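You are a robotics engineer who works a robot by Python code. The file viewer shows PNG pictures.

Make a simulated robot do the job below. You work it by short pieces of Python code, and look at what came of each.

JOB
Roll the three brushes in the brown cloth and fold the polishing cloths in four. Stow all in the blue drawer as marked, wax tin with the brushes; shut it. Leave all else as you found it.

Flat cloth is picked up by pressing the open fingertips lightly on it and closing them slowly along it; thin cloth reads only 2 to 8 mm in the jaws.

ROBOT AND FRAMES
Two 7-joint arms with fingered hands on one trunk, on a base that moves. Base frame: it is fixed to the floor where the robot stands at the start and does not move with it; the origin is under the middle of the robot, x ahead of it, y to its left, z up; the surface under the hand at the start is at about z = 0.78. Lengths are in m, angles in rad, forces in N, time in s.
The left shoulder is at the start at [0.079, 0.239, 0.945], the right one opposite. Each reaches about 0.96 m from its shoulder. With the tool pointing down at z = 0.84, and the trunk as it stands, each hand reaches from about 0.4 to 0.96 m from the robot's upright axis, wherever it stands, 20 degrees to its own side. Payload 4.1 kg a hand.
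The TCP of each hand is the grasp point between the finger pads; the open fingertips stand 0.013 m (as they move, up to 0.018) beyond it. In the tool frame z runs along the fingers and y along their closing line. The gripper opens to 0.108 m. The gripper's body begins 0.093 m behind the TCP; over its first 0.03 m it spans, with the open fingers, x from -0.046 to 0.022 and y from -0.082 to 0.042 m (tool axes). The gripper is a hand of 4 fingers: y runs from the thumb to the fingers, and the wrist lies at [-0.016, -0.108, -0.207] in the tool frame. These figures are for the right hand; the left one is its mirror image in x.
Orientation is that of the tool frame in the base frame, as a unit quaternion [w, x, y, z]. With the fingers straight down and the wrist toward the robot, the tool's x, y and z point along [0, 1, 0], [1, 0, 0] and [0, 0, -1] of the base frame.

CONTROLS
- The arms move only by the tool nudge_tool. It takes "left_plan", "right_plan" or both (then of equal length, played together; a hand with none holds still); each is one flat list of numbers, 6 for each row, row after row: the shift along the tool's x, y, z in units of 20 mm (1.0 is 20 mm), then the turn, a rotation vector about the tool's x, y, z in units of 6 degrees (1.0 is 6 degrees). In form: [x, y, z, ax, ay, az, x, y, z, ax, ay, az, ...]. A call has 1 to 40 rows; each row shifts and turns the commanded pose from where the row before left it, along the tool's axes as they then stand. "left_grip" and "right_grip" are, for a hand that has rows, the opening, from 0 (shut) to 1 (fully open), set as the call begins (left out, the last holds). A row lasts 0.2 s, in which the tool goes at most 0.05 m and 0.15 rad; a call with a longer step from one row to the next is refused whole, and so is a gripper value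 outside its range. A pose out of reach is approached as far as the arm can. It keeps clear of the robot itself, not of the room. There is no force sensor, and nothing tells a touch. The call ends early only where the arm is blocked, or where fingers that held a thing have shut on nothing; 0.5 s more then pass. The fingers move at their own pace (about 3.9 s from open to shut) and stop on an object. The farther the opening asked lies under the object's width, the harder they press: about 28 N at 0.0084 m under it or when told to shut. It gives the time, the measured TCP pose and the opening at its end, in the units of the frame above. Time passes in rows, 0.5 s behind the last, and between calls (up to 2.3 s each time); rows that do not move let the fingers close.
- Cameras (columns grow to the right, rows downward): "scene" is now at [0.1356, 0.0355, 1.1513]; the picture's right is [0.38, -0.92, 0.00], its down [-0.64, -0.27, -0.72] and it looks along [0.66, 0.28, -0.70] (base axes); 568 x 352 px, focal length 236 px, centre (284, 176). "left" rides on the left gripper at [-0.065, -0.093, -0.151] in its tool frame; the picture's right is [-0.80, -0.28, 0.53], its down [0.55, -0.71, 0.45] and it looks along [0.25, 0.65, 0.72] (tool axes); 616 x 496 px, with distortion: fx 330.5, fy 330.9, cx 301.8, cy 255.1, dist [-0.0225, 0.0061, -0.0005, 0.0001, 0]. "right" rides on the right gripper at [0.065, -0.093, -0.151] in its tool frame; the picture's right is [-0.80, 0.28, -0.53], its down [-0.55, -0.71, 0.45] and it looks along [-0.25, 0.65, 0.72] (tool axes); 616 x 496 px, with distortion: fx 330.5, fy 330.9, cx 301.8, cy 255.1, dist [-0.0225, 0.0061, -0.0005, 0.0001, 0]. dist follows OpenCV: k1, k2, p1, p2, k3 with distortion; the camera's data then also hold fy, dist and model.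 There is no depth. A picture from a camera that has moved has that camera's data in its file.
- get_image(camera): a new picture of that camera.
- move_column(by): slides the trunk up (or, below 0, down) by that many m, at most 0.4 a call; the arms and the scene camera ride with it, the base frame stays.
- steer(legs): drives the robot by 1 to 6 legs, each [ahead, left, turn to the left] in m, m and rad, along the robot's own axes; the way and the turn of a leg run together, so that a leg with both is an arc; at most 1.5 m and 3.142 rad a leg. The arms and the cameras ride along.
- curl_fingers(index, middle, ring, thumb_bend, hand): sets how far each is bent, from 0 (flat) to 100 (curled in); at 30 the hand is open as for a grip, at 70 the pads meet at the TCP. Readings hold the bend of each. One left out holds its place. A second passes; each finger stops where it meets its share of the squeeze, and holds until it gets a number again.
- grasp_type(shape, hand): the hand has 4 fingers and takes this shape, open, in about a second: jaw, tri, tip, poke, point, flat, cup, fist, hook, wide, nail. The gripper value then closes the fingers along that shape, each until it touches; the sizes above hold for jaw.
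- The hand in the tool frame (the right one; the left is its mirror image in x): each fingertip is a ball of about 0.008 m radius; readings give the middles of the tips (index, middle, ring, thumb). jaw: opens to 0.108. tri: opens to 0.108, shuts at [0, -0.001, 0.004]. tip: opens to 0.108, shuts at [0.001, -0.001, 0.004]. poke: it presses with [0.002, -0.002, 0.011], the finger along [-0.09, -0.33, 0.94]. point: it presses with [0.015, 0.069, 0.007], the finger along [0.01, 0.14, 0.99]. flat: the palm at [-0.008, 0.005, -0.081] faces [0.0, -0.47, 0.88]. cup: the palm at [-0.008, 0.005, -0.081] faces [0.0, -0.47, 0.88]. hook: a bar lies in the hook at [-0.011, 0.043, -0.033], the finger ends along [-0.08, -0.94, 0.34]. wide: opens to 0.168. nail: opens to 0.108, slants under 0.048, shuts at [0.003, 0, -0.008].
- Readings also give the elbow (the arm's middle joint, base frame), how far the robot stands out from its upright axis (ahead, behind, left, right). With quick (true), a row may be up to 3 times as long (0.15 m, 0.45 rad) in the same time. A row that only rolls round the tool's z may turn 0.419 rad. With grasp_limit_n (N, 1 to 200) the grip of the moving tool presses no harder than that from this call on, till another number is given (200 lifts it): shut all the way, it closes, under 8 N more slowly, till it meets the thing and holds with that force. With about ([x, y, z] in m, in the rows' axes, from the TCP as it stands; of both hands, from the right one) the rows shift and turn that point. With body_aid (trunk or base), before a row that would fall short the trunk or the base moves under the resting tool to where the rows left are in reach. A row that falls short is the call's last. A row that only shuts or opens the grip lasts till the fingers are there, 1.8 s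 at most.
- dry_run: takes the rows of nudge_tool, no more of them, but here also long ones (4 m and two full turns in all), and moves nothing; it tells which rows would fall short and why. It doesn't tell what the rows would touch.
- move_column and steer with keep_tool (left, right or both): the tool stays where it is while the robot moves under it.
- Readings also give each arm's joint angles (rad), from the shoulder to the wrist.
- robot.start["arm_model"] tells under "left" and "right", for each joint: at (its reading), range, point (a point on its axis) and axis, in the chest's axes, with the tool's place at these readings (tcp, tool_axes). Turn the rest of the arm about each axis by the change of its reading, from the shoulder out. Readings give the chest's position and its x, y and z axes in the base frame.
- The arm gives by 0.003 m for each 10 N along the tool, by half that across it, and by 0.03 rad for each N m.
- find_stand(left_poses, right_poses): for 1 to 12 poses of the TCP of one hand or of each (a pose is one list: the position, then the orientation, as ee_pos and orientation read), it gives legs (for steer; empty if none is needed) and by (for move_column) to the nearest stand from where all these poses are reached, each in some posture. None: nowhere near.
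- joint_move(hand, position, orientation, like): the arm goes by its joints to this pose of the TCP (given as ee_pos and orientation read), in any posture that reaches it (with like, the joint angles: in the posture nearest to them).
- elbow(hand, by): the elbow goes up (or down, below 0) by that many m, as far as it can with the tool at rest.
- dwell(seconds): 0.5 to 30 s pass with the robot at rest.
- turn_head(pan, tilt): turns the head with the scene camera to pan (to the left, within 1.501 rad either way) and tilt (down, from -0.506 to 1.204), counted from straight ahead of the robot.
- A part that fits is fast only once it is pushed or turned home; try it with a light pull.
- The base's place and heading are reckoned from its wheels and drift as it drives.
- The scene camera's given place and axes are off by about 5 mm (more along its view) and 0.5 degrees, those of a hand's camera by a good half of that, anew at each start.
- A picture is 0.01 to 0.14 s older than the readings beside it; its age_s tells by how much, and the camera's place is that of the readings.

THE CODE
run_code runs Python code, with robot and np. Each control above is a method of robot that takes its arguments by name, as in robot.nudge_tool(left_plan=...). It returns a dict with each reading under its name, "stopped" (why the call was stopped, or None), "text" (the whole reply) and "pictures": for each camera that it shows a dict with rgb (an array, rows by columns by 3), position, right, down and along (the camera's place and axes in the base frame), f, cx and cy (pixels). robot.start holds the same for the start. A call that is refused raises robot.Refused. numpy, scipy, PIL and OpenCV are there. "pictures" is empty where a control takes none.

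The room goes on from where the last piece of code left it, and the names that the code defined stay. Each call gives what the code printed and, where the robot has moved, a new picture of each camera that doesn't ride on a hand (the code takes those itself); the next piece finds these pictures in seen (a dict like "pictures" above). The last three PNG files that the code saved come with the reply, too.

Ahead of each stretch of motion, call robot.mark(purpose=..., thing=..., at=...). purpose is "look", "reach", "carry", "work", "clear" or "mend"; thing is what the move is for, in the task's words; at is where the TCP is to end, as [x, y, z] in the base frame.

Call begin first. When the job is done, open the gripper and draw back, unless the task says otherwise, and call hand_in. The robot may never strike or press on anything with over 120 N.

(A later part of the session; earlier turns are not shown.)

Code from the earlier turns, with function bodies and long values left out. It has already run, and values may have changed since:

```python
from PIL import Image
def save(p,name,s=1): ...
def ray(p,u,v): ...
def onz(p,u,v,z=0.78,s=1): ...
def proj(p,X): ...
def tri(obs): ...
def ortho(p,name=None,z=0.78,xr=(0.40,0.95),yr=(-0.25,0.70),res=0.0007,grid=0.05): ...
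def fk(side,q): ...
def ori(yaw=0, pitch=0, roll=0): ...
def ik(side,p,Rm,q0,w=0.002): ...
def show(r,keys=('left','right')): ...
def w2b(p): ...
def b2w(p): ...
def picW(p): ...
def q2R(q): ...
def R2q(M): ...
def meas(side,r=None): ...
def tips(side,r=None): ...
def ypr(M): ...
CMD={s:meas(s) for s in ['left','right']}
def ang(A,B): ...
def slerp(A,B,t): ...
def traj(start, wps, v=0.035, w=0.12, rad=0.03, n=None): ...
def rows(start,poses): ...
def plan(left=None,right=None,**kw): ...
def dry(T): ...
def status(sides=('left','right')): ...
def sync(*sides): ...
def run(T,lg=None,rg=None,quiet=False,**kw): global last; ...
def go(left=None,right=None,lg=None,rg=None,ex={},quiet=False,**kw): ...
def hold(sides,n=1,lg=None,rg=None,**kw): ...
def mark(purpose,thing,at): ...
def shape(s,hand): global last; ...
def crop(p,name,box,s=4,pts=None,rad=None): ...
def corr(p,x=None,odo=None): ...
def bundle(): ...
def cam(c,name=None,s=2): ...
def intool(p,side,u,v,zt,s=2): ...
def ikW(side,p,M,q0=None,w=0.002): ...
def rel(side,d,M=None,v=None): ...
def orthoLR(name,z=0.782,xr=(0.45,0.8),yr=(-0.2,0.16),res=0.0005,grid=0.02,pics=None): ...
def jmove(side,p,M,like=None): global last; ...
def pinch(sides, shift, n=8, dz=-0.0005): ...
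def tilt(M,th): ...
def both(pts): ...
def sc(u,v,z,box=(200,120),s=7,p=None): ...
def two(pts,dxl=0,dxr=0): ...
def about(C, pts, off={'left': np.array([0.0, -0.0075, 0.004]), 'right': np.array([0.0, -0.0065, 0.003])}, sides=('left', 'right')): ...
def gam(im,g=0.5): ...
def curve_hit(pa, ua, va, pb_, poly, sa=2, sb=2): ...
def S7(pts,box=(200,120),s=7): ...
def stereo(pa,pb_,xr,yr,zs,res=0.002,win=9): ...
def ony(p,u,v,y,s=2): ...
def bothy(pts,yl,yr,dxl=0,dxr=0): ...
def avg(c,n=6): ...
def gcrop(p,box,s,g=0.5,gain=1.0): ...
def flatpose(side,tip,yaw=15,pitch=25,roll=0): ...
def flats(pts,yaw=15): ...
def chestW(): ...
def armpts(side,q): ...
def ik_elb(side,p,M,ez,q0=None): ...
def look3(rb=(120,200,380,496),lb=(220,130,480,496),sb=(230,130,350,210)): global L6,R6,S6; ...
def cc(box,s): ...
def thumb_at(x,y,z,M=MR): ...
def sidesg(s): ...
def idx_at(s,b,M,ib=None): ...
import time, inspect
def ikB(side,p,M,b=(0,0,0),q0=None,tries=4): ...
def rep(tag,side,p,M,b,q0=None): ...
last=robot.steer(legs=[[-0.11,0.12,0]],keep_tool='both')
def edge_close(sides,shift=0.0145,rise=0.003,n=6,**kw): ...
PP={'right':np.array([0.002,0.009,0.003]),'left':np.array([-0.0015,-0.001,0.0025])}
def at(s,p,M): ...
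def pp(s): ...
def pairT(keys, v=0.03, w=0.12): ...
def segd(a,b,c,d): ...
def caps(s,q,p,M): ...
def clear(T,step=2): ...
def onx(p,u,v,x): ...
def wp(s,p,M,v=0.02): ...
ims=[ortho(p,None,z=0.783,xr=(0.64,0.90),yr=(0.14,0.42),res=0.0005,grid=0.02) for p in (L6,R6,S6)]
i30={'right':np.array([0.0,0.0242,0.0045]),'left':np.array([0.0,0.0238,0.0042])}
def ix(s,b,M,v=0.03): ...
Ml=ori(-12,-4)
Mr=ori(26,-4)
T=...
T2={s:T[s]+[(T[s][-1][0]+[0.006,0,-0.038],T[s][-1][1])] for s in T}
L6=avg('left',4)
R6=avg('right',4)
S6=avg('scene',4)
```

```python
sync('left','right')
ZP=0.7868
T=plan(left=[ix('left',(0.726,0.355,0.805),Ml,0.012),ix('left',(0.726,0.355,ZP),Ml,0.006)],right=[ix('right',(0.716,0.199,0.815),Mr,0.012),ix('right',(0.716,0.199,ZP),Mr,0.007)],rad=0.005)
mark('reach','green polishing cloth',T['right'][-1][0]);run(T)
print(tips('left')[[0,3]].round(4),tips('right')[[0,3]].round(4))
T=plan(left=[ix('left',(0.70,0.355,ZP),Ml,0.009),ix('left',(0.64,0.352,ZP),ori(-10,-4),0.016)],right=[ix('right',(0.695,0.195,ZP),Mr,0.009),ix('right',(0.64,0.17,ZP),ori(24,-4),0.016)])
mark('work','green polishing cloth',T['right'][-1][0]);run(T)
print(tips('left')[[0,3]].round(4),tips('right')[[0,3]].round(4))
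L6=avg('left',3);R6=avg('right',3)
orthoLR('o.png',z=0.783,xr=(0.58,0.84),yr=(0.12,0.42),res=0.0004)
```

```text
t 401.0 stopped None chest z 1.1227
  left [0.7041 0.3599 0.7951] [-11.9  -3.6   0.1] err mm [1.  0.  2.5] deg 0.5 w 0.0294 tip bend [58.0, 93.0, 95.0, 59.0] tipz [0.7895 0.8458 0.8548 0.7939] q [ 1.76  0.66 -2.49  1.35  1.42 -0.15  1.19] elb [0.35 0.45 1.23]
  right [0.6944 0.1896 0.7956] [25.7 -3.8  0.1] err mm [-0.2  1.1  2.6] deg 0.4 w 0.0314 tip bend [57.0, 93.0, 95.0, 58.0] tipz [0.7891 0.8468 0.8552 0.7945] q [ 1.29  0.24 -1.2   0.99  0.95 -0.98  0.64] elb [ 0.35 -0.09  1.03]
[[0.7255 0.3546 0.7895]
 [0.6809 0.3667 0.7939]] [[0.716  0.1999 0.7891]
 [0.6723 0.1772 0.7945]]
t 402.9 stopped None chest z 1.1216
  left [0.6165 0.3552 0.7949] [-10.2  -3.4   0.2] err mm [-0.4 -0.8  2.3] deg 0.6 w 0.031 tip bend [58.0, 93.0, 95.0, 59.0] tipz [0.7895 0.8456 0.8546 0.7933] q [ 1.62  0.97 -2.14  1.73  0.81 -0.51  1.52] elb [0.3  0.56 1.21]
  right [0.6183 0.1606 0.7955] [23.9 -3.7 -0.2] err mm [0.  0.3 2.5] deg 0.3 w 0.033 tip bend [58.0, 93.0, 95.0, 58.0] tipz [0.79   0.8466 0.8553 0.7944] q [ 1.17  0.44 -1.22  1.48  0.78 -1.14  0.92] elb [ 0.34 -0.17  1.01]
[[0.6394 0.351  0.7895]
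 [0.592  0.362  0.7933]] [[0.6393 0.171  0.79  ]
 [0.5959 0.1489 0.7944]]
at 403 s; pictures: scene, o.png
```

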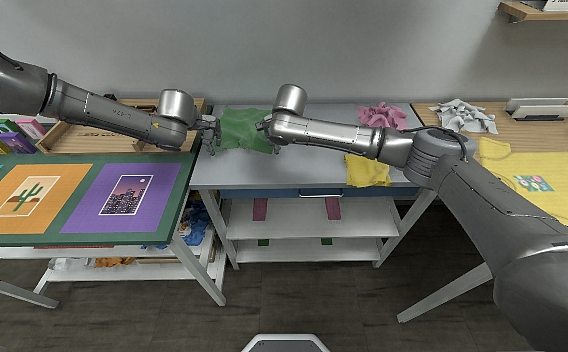

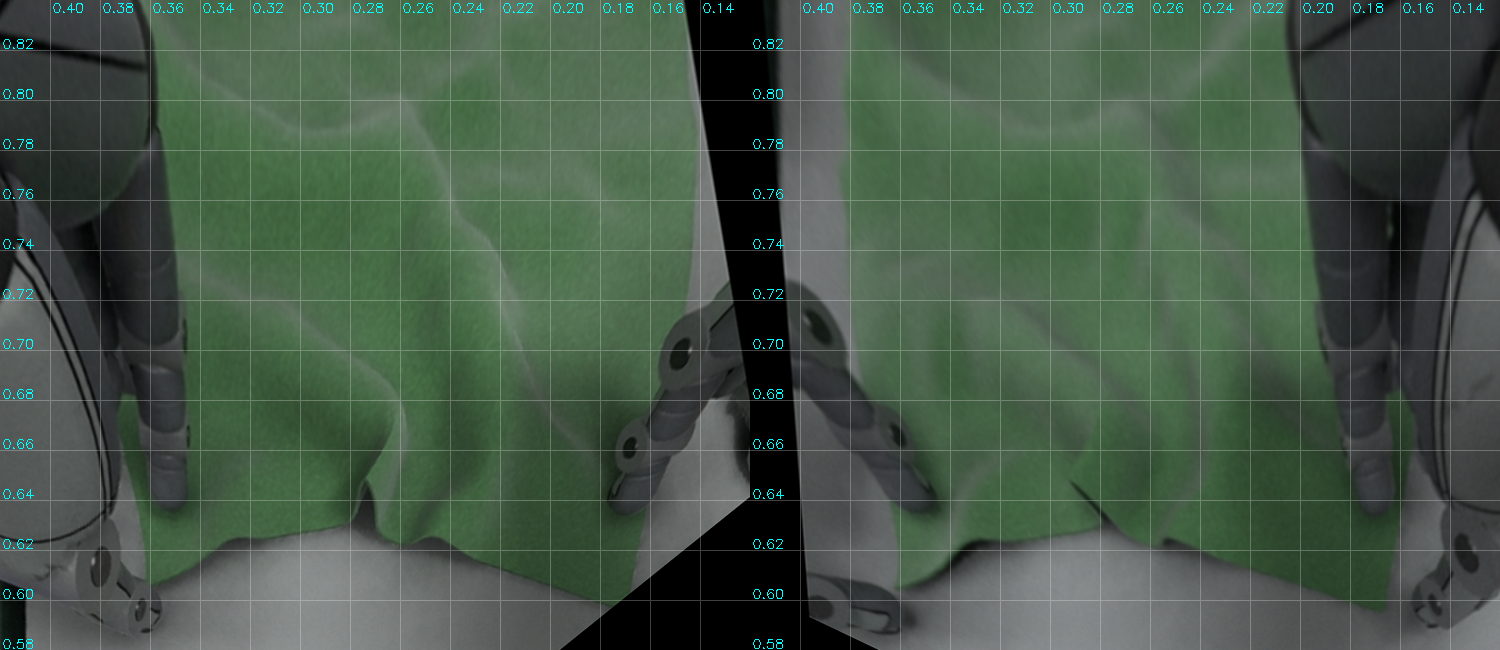

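```python
ZP=0.7875
T=plan(left=[ix('left',(0.55,0.345,ZP),ori(-4,-4),0.018),ix('left',(0.477,0.337,ZP),ori(0,-2),0.016)],right=[ix('right',(0.55,0.145,ZP),ori(22,-4),0.018),ix('right',(0.487,0.124,ZP),ori(20,-2),0.016)])
dry(T)
mark('work','green polishing cloth',T['right'][-1][0]);run(T)
print(tips('left')[[0,3]].round(4),tips('right')[[0,3]].round(4))
L6=avg('left',3);R6=avg('right',3)
orthoLR('o.png',z=0.782,xr=(0.40,0.72),yr=(0.08,0.40),res=0.00042)
```

```text
DRY 10 rows: every row is in reach
left fingertips at the last pose, as now bent (base frame): [[0.534, 0.577, 0.787], [0.507, 0.584, 0.842], [0.502, 0.601, 0.852], [0.485, 0.575, 0.789]]
right fingertips at the last pose, as now bent (base frame): [[0.561, 0.365, 0.788], [0.542, 0.345, 0.844], [0.546, 0.328, 0.854], [0.518, 0.343, 0.791]]
t 405.4 stopped None chest z 1.1219
  left [0.4526 0.3362 0.7941] [-0.1 -1.4 -0.3] err mm [-0.8 -0.8  1.6] deg 0.7 w 0.0314 tip bend [57.0, 93.0, 95.0, 59.0] tipz [0.7895 0.8446 0.8534 0.7916] q [ 1.49  1.16 -2.06  2.28  0.4  -1.01  1.97] elb [0.26 0.63 1.19]
  right [0.4636 0.1157 0.7946] [19.9 -1.7 -0. ] err mm [-0.8 -0.1  1.8] deg 0.3 w 0.032 tip bend [58.0, 93.0, 95.0, 58.0] tipz [0.7896 0.8456 0.8541 0.7927] q [ 0.97  0.63 -1.24  2.09  0.52 -1.42  1.26] elb [ 0.29 -0.26  0.97]
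[[0.4761 0.336  0.7895]
 [0.4274 0.3385 0.7916]] [[0.4847 0.1233 0.7896]
 [0.4405 0.1056 0.7927]]
at 406 s; pictures: scene, o.png
```

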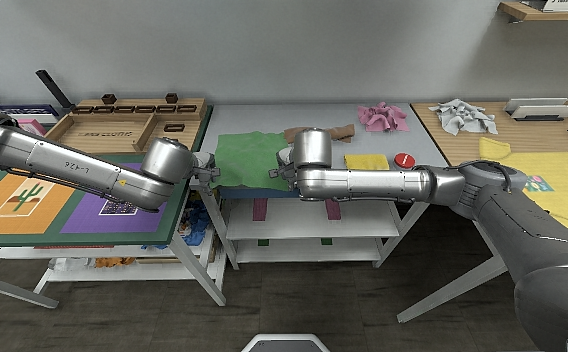

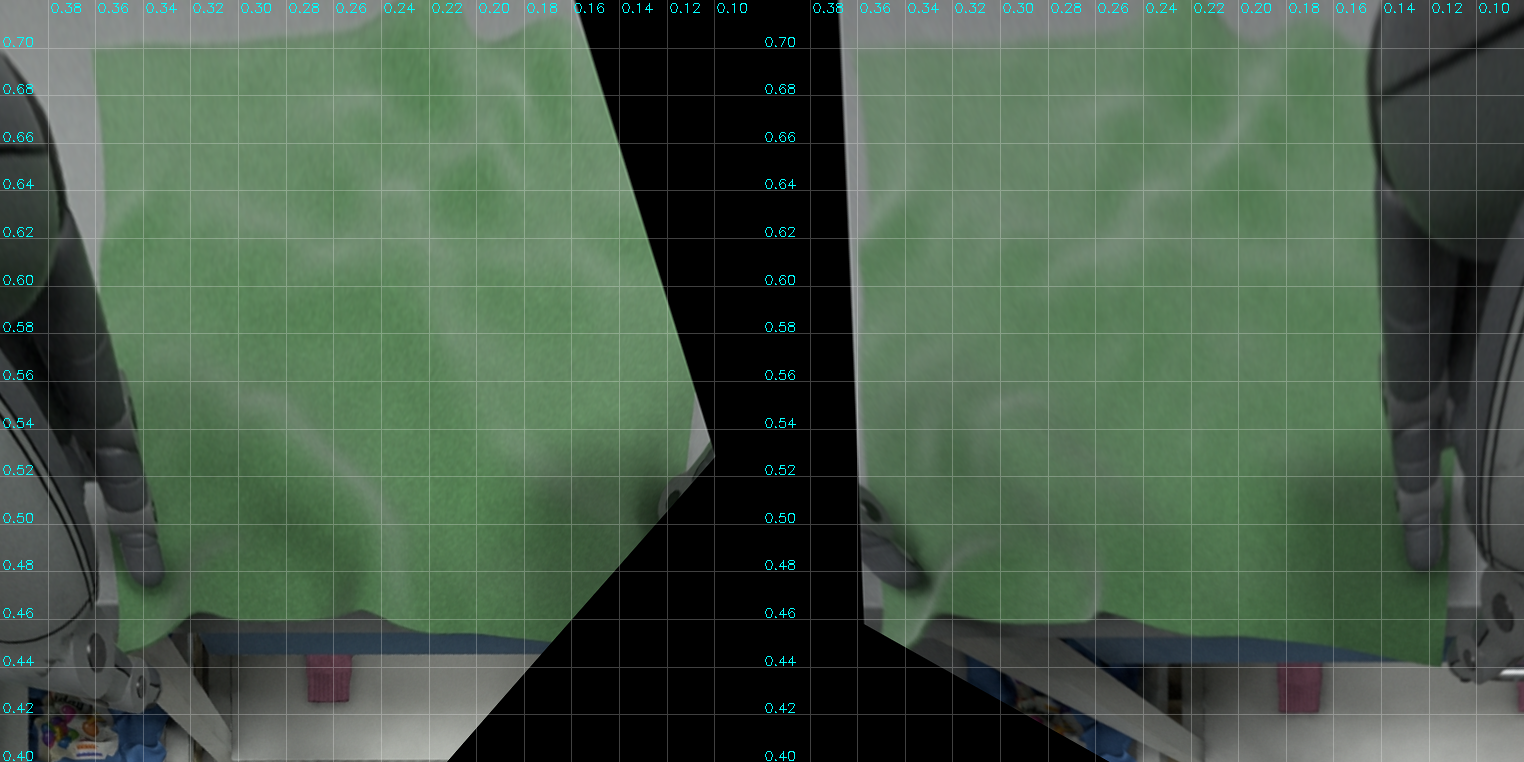

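```python
PP['left']=np.array([-0.0015,-0.003,0.0045])
run(plan(left=[ix('left',(0.469,0.338,0.7878),ori(0,-1),0.005)]),quiet=True)
Ml=ori(2,48);Mr=ori(10,48)
T=plan(left=[ix('left',(0.469,0.337,0.80),ori(0,6),0.008),ix('left',(0.465,0.335,0.80),ori(2,36),0.02),wp('left',(0.464,0.334,0.779),Ml,0.01)],right=[ix('right',(0.485,0.125,0.80),ori(19,3),0.008),ix('right',(0.465,0.13,0.80),ori(12,36),0.02),wp('right',(0.464,0.131,0.779),Mr,0.01)],rad=0.006,w=0.11)
dry(T)
mark('reach','green polishing cloth',T['right'][-1][0]);run(T,lg=0.38,rg=0.38)
print(tips('left')[[0,3]].round(4),tips('right')[[0,3]].round(4))
L6=avg('left',3);R6=avg('right',3)
Image.fromarray(np.hstack([gcrop(L6,(220,230,400,420),4,0.7),gcrop(R6,(216,230,396,420),4,0.7)])).save('b.png')
```

```text
DRY 9 rows: every row is in reach
left fingertips at the last pose, as now bent (base frame): [[0.538, 0.576, 0.797], [0.478, 0.578, 0.814], [0.467, 0.595, 0.817], [0.505, 0.574, 0.762]]
right fingertips at the last pose, as now bent (base frame): [[0.555, 0.373, 0.799], [0.501, 0.349, 0.816], [0.496, 0.33, 0.819], [0.524, 0.363, 0.764]]
t 409.7 stopped None chest z 1.1226
  left [0.4624 0.3355 0.7828] [ 1.9 48.2 -0.1] err mm [-0.2  0.  -1.4] deg 0.3 w 0.0397 tip bend [54.0, 93.0, 95.0, 56.0] tipz [0.8017 0.8135 0.8165 0.7591] q [ 1.03  0.97 -2.06  2.07 -0.71 -1.66  2.31] elb [0.25 0.62 1.03]
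  right [0.4624 0.1288 0.7848] [ 9.8 48.2 -0. ] err mm [-0.5 -0.5  0.6] deg 0.3 w 0.0406 tip bend [54.0, 93.0, 95.0, 55.0] tipz [0.8026 0.8155 0.8185 0.7619] q [ 0.66  0.54 -1.48  1.9  -0.83 -1.37  1.73] elb [ 0.21 -0.26  0.86]
[[0.4852 0.3364 0.8017]
 [0.4454 0.3373 0.7591]] [[0.4843 0.1325 0.8026]
 [0.4457 0.1236 0.7619]]
at 410 s; pictures: scene, b.png
```

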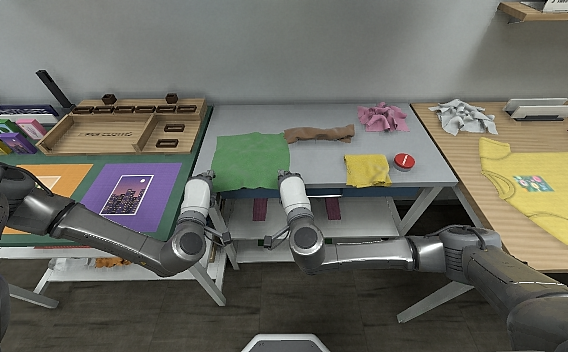

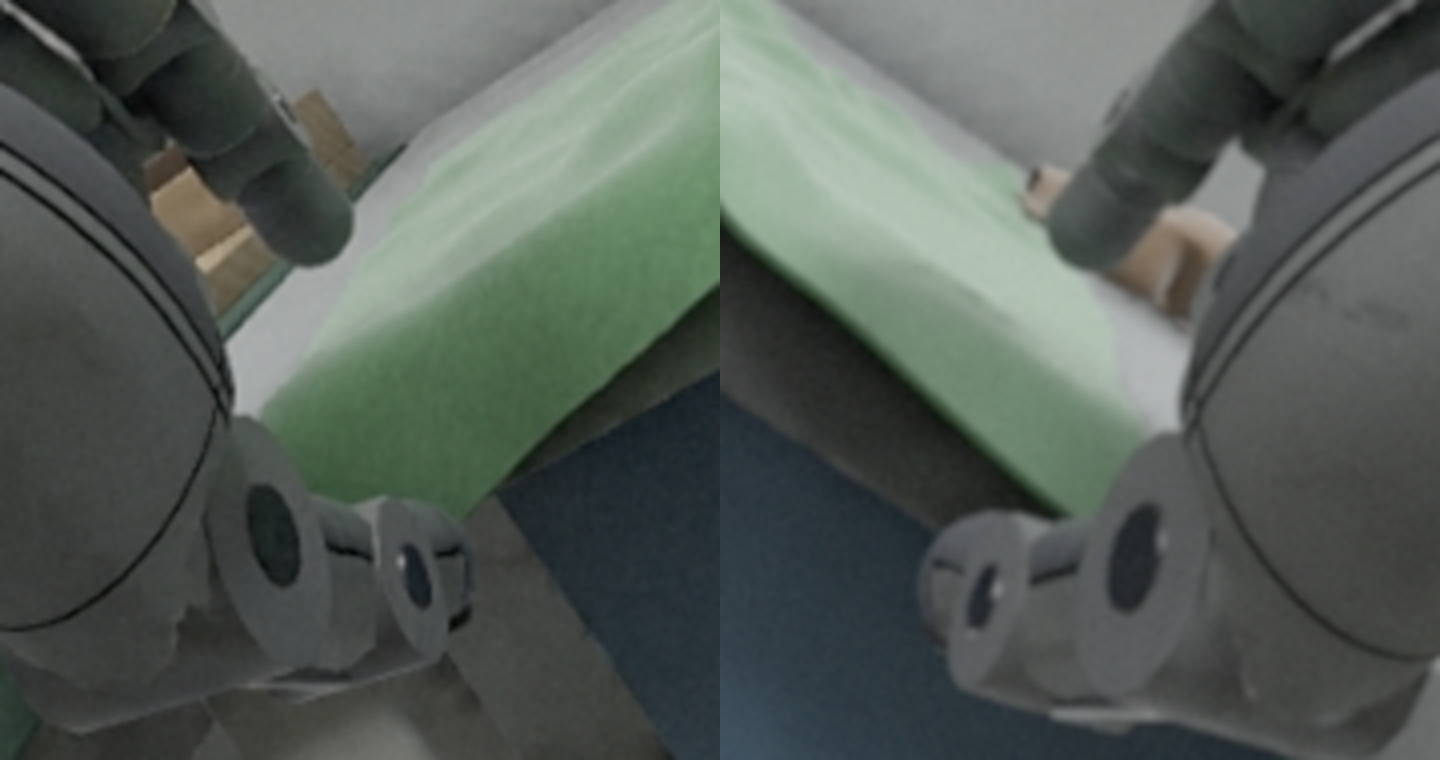

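```python
S6=avg('scene',6);L6=avg('left',6);R6=avg('right',6)
Image.fromarray(gcrop(S6,(190,160,300,205),12,0.8)).save('c.png')
Image.fromarray(gcrop(L6,(230,150,616,420),3,0.7)).save('a.png')
Image.fromarray(gcrop(R6,(0,120,386,420),3,0.7)).save('b.png')
print(proj(L6,tips('left')[[0,3]]),proj(R6,tips('right')[[0,3]]),proj(R6,tips('left')[[0,3]]),L6['position'],R6['position'])
```

```text
[[294.31578552 284.56297218]
 [320.65584999 374.27046332]] [[310.82878211 283.59910446]
 [286.82498474 371.72594873]] [[  15.25076547   84.00500098]
 [-111.34443995  119.15070208]] [0.29351294 0.26502798 0.81298283] [0.28545754 0.16356772 0.8127069 ]
at 410 s; pictures: c.png, a.png, b.png
```

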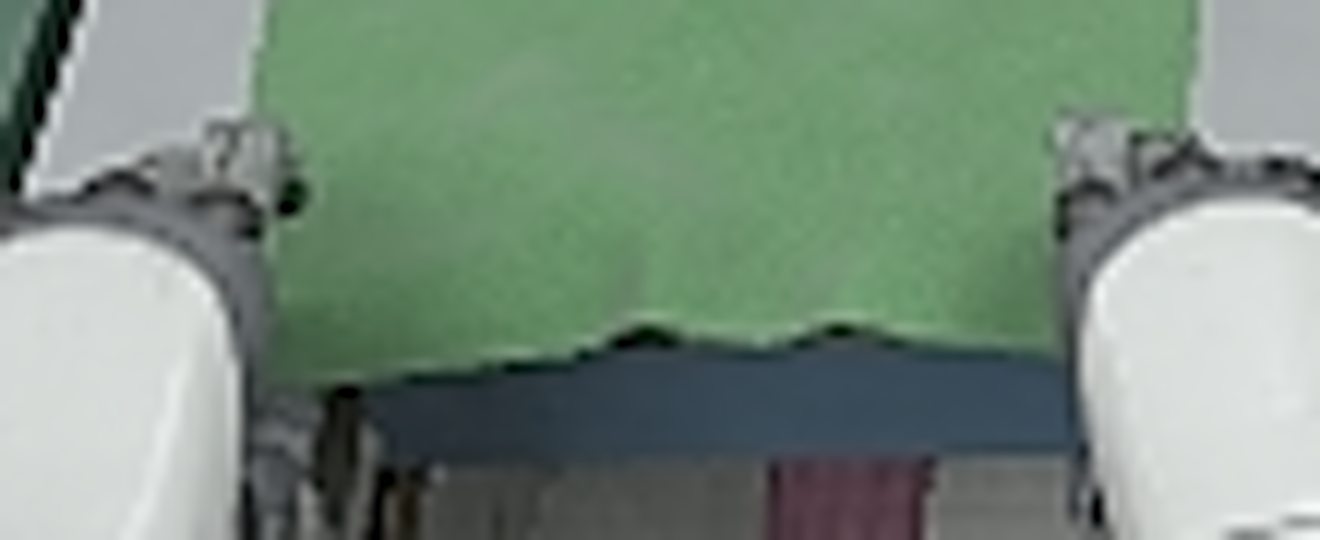

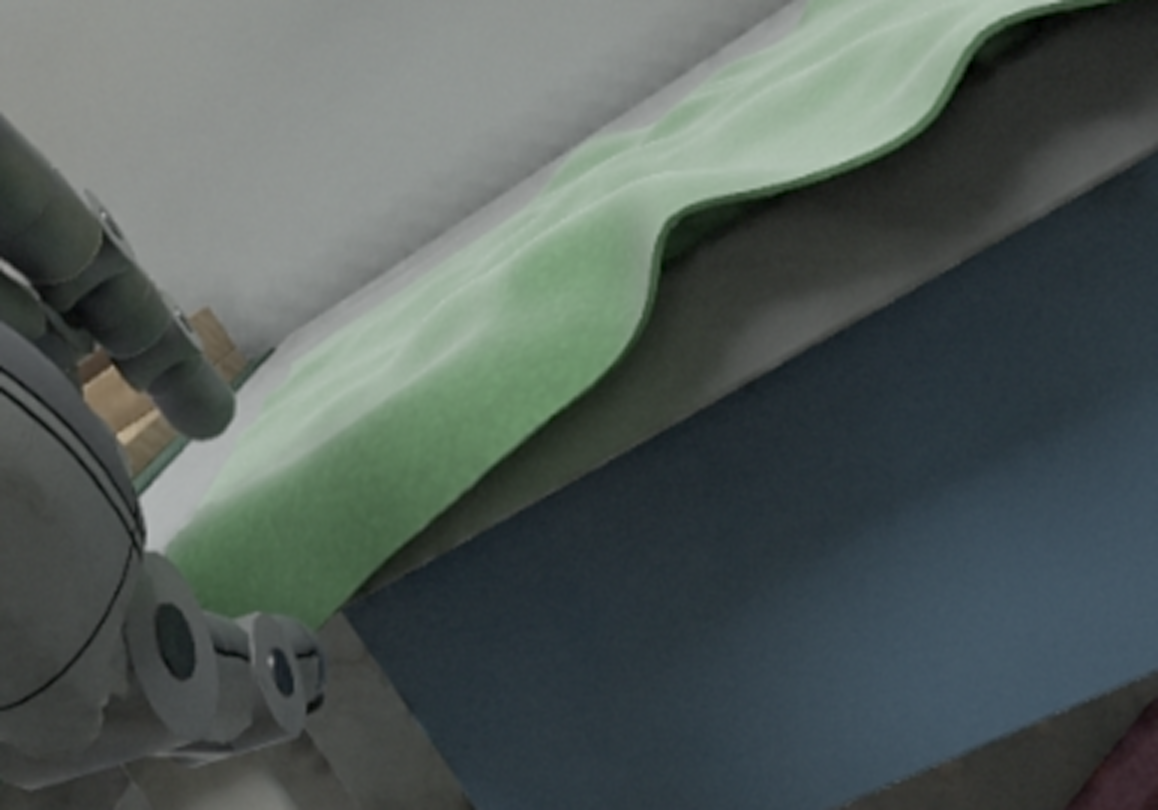

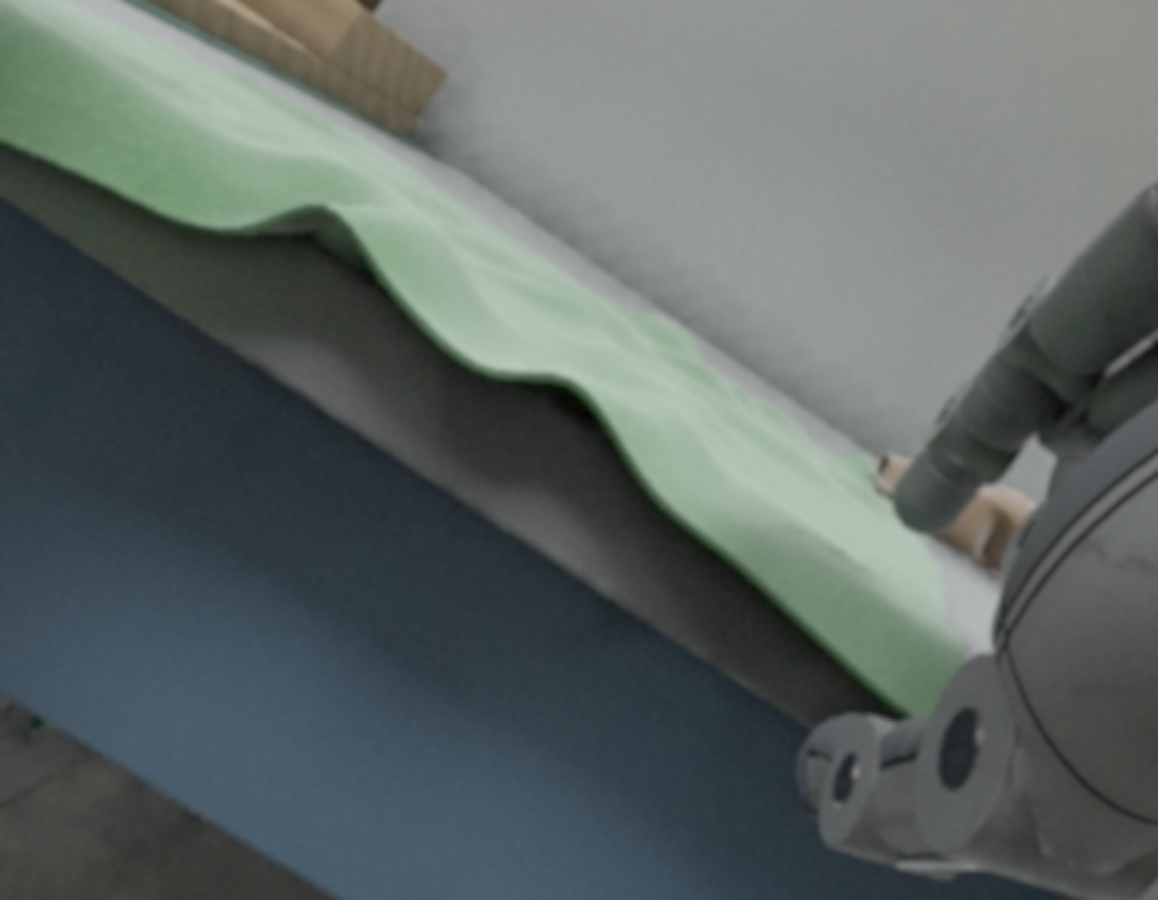

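```python
mark('mend','green polishing cloth',CMD['left'][0]+[-0.022,0,-0.008])
T=plan(left=[rel('left',(-0.016,0,-0.002),None,0.008),rel('left',(-0.022,0,-0.008),None,0.008)],rad=0.005);run(T,lg=0.5)
print(tips('left')[[0,3]].round(4))
L6=avg('left',4);S6=avg('scene',4)
Image.fromarray(gcrop(L6,(230,200,500,440),4,0.7)).save('a.png')
Image.fromarray(gcrop(S6,(190,160,300,205),12,0.8)).save('c.png')
```

```text
t 410.8 stopped None chest z 1.1221
  left [0.4405 0.3347 0.7748] [ 2.  48.3 -0.1] err mm [-0.1 -0.7 -1.4] deg 0.3 w 0.0512 tip bend [50.0, 93.0, 95.0, 51.0] tipz [0.7976 0.8055 0.8085 0.7468] q [ 0.98  0.97 -2.05  2.09 -0.75 -1.7   2.28] elb [0.24 0.62 1.01]
[[0.4661 0.3353 0.7976]
 [0.4193 0.3365 0.7468]]
at 411 s; pictures: scene, a.png, c.png
```

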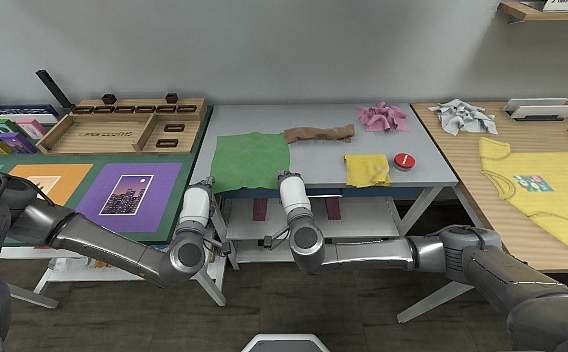

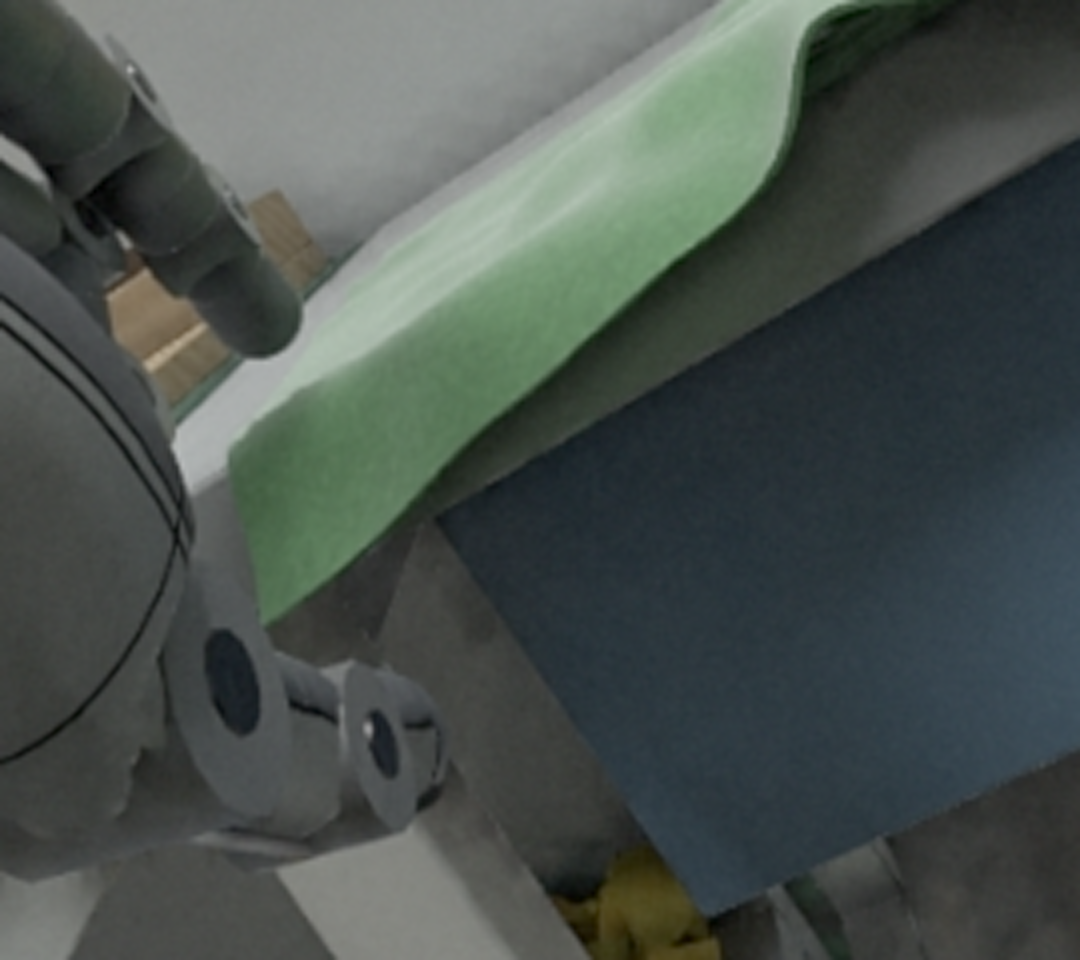

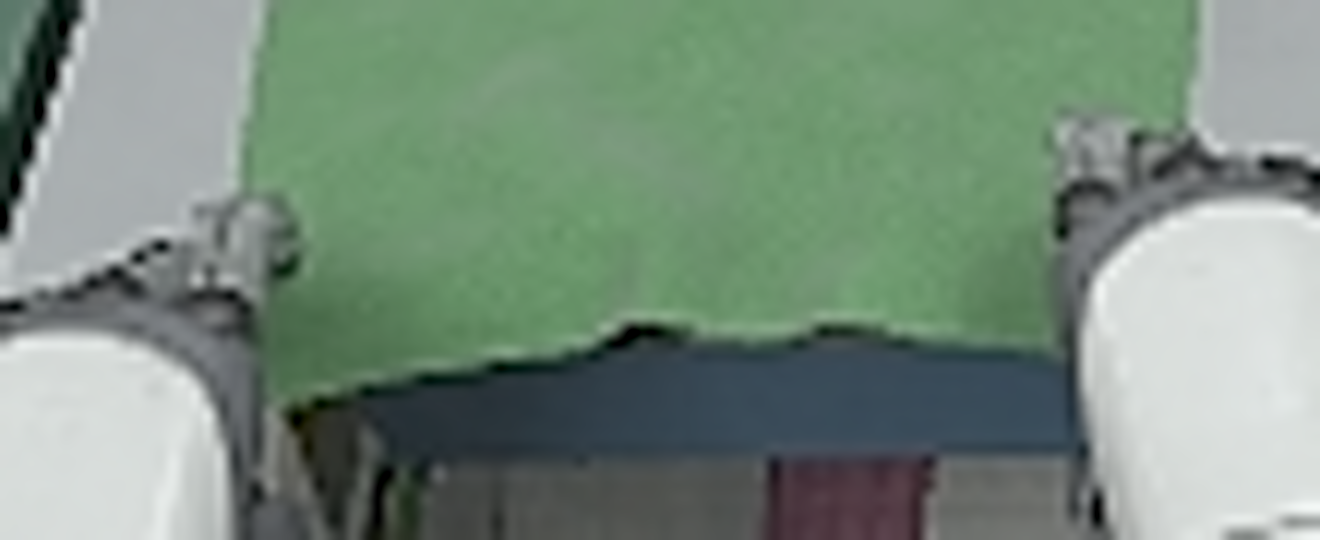

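```python
ca=cc((230,200,500,440),4);cs=cc((190,160,300,205),12)
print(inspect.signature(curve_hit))
for uv in [(290,412),(360,390),(420,378)]:
    try: print(uv,curve_hit(S6,*cs(*uv),L6,[ca(*q) for q in [(263,625),(385,530),(450,465),(560,365),(740,215)]],1,1))
    except Exception as e: print(e)
for x in (0.435,0.445,0.455): print(x,onx(L6,*ca(263,625),x).round(3),onx(L6,*ca(385,530),x).round(3))
print(onx(L6,*ca(232,455),0.467).round(3))
```

```text
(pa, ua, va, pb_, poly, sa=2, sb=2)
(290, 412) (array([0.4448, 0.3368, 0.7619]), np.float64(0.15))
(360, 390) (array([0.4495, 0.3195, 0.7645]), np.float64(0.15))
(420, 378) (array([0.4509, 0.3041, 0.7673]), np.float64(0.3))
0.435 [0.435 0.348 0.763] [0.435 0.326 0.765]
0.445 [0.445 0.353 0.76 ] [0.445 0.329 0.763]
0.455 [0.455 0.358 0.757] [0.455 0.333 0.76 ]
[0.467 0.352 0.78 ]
at 411 s; pictures: none, as the robot has not moved
```

```python
sync('left')
mark('reach','green polishing cloth',at('left',(0.459,0.335,0.787),Ml))
run(plan(left=[((0.4755,0.3355,0.7725),Ml,0.01)]));print(tips('left')[[0,3]].round(4))
L6=avg('left',3);a=gcrop(L6,(230,230,410,420),4,0.7)
T=plan(left=[wp('left',(0.459,0.335,0.7875),Ml,0.004)],right=[wp('right',(0.4595,0.131,0.787),Mr,0.004)],n=9)
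for s in T: T[s]+=[T[s][-1]]*4
run(T,lg=0,rg=0)
print(tips('left')[[0,3]].round(4),tips('right')[[0,3]].round(4),last['left_fingertips'],last['right_fingertips'])
L6=avg('left',3);R6=avg('right',3)
Image.fromarray(np.hstack([a,gcrop(L6,(220,230,400,420),4,0.7),gcrop(R6,(216,230,396,420),4,0.7)])).save('b.png')
```

```text
t 412.2 stopped None chest z 1.1218
  left [0.4759 0.3357 0.7729] [ 1.9 48.2 -0.1] err mm [0.4 0.2 0.4] deg 0.3 w 0.0512 tip bend [50.0, 93.0, 95.0, 51.0] tipz [0.7957 0.8036 0.8066 0.7449] q [ 1.01  0.96 -2.03  2.02 -0.7  -1.62  2.31] elb [0.25 0.62 1.02]
[[0.5015 0.3362 0.7957]
 [0.4546 0.3375 0.7449]]
t 415.3 stopped None chest z 1.1219
  left [0.4573 0.3373 0.7924] [ 1.9 48.2 -0.1] err mm [-0.3  0.9 -0.3] deg 0.3 w 0.0 tip bend [69.0, 97.0, 99.0, 70.0] tipz [0.7919 0.8283 0.8308 0.7844] q [ 1.01  1.   -2.02  2.11 -0.72 -1.66  2.27] elb [0.24 0.63 1.03]
  right [0.4574 0.1285 0.7924] [ 9.7 48.2  0. ] err mm [-1.1 -0.8  0.2] deg 0.4 w 0.0 tip bend [71.0, 99.0, 100.0, 70.0] tipz [0.7912 0.8302 0.8344 0.7834] q [ 0.66  0.54 -1.47  1.93 -0.83 -1.39  1.7 ] elb [ 0.21 -0.26  0.86]
[[0.4638 0.3356 0.7919]
 [0.4552 0.3363 0.7844]] [[0.4615 0.1309 0.7912]
 [0.4553 0.1288 0.7834]] [[-0.0019, 0.0039, 0.0051], [0.0088, -0.0039, -0.0583], [0.0275, -0.0079, -0.0665], [-0.0009, -0.0074, 0.0037]] [[0.0017, 0.0021, 0.0041], [-0.0103, -0.004, -0.0612], [-0.0262, -0.0056, -0.0693], [0.0007, -0.008, 0.0045]]
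at 416 s; pictures: scene
```

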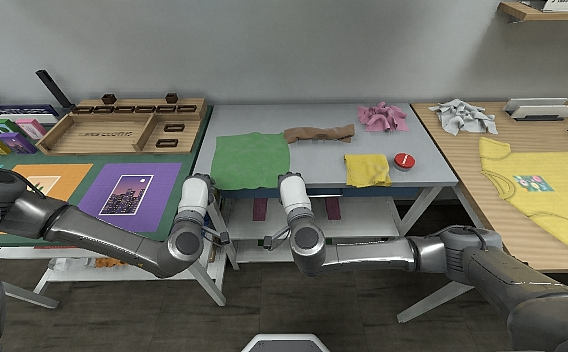

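```python
L6=avg('left',3);R6=avg('right',3)
Image.fromarray(np.hstack([gcrop(L6,(220,230,400,420),4,0.7),gcrop(R6,(216,230,396,420),4,0.7)])).save('b2.png')
Image.fromarray(a).save('a2.png')
```

```text
at 418 s; pictures: b2.png, a2.png
```

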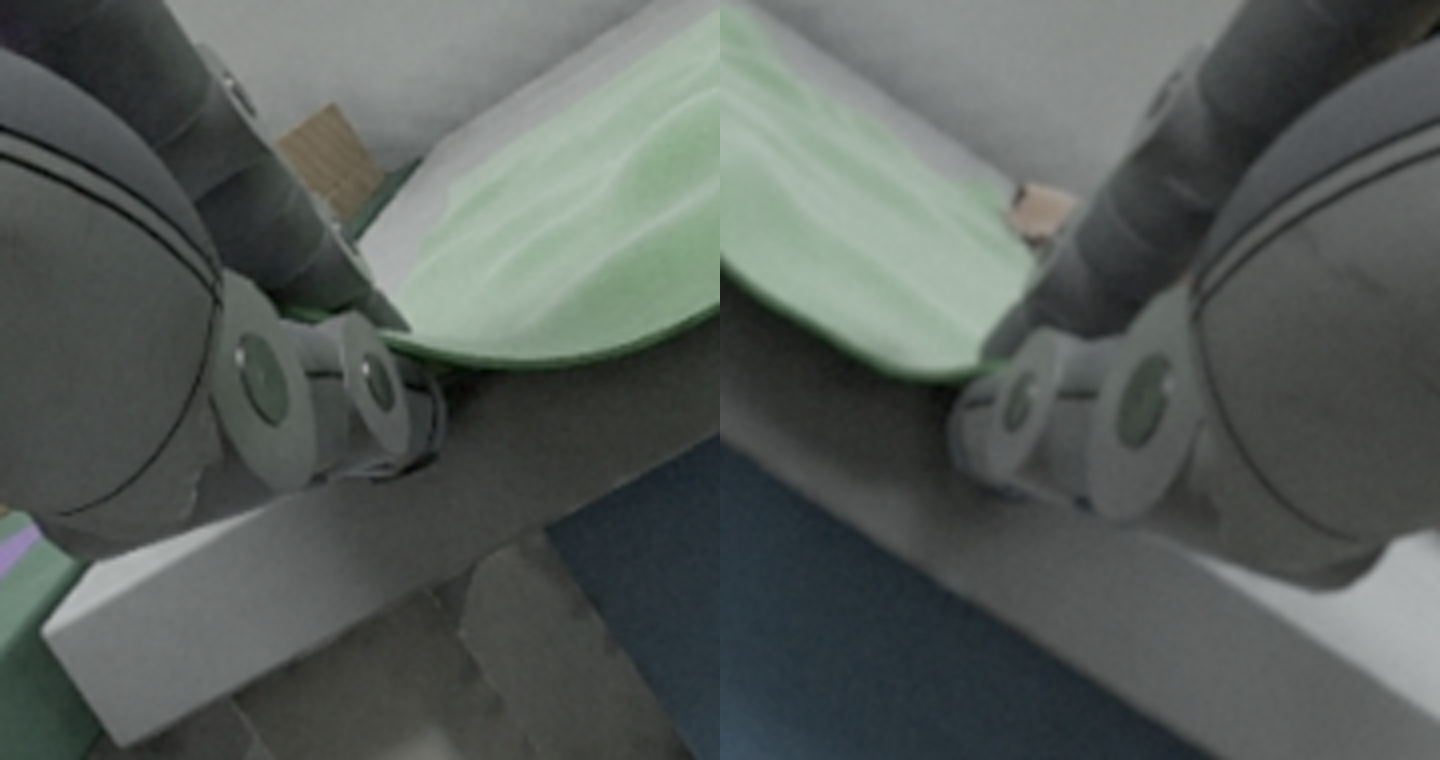

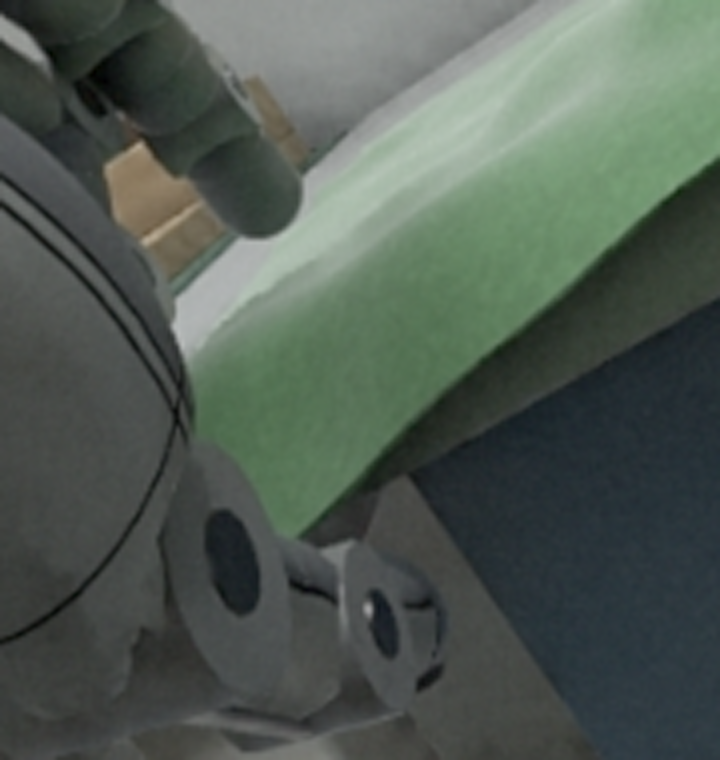

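```python
sync('left','right')
T=pairT([((0.468,0.234,0.812),90,0.205,ori(0,45),ori(10,45),0.008),((0.52,0.26,0.93),70,0.206,ori(-20,25),ori(9,25)),((0.558,0.31,1.03),28,0.207,ori(-55,10),ori(8,12)),((0.562,0.355,1.04),0,0.208,ori(-75,3),ori(6,8))],v=0.028)
dry(T)
mark('work','green polishing cloth',T['left'][-1][0])
run({s:T[s][:6] for s in T})
Tr={s:T[s][6:] for s in T}
L6=cam('left');R6=cam('right')
Image.fromarray(np.hstack([gcrop(L6,(200,200,500,496),2.4,0.7),gcrop(R6,(116,200,416,496),2.4,0.7)])).save('b2.png')
```

```text
DRY 19 rows: every row is in reach
left fingertips at the last pose, as now bent (base frame): [[0.724, 0.605, 1.04], [0.731, 0.617, 1.107], [0.747, 0.626, 1.115], [0.721, 0.616, 1.04]]
right fingertips at the last pose, as now bent (base frame): [[0.517, 0.596, 1.04], [0.507, 0.582, 1.106], [0.508, 0.565, 1.114], [0.509, 0.593, 1.039]]
t 419.8 stopped None chest z 1.1215
  left [0.4962 0.3447 0.8608] [-8.7 36.1  0.9] err mm [ 0.4 -0.   0.4] deg 0.6 w 0.0 tip bend [70.0, 100.0, 100.0, 70.0] tipz [0.8599 0.9098 0.9161 0.8534] q [ 1.27  1.25 -2.01  2.23 -0.5  -1.17  2.2 ] elb [0.22 0.66 1.14]
  right [0.4783 0.1375 0.8604] [ 9.8 36.3 -0.1] err mm [0.3 0.2 0. ] deg 0.4 w 0.0 tip bend [71.0, 100.0, 100.0, 70.0] tipz [0.8583 0.9093 0.9147 0.852 ] q [ 0.81  0.53 -1.34  2.11 -0.39 -1.51  1.48] elb [ 0.26 -0.24  0.9 ]
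at 420 s; pictures: scene, b2.png
```

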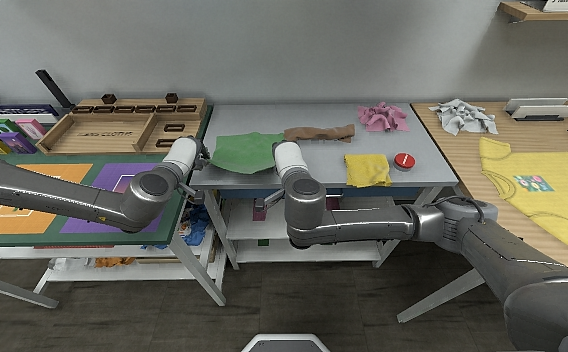

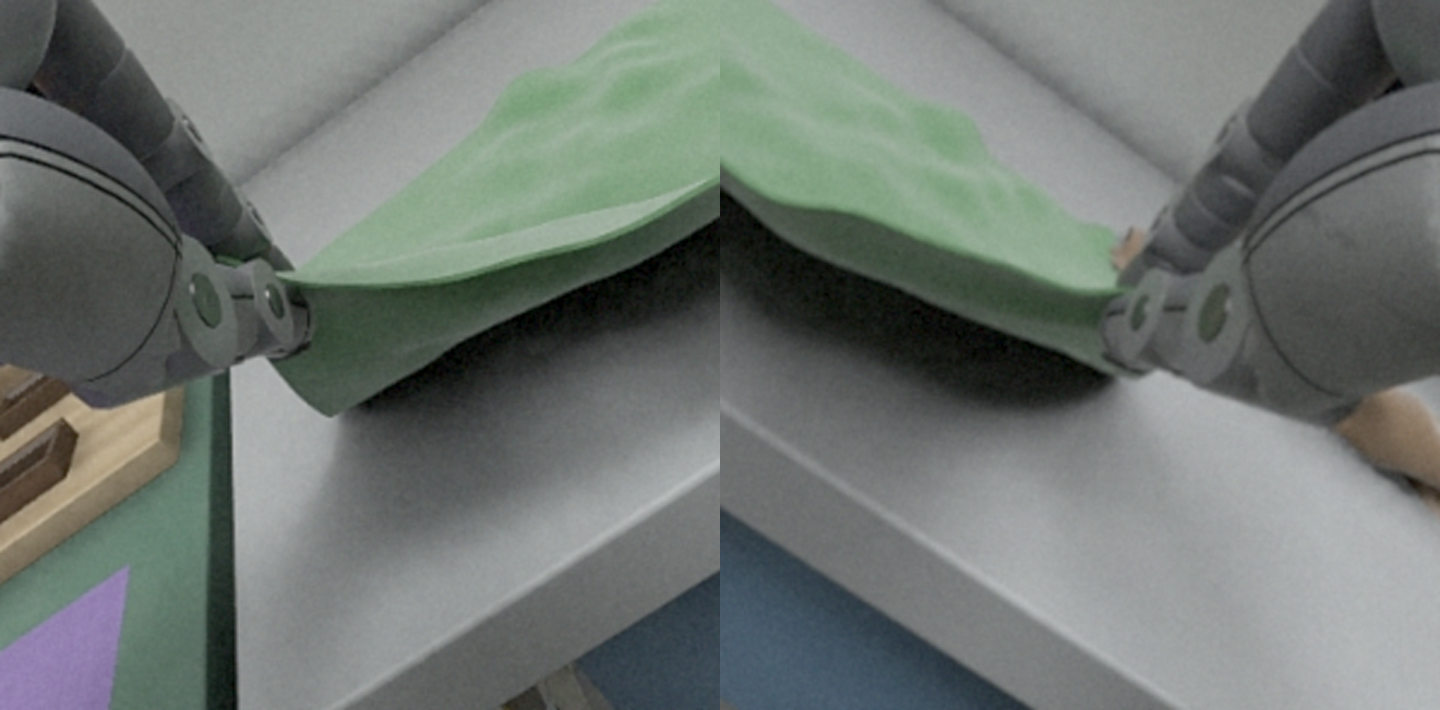

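```python
run(Tr)
hold(['left','right'],1,quiet=True) if False else None
time.sleep(0.5)
L6=avg('left',3);R6=avg('right',3);S6=avg('scene',3)
for p,n,s in ((L6,'L.png',1.5),(R6,'R.png',1.5),(S6,'S.png',2)): save(dict(p,rgb=p['rgb'].astype(np.uint8)),n,s)
```

```text
t 424.0 stopped None chest z 1.1223
  left [0.669  0.354  1.0438] [-74.5   2.8  -0.4] err mm [ 0.8  1.3 -0.9] deg 0.6 w 0.0 tip bend [70.0, 100.0, 100.0, 70.0] tipz [1.0399 1.1057 1.1149 1.0397] q [ 1.8   0.88 -2.19  0.81 -0.07  1.19  1.68] elb [0.31 0.52 1.26]
  right [0.4599 0.3549 1.0436] [ 6.2  8.  -0.2] err mm [-0.6  1.1 -1.3] deg 0.3 w 0.0 tip bend [71.0, 100.0, 100.0, 70.0] tipz [1.0398 1.1053 1.113  1.038 ] q [ 1.64  0.13 -1.15  1.72  0.8  -1.81  1.65] elb [ 0.35 -0.01  1.15]
at 426 s; pictures: scene, L.png, R.png, S.png
```

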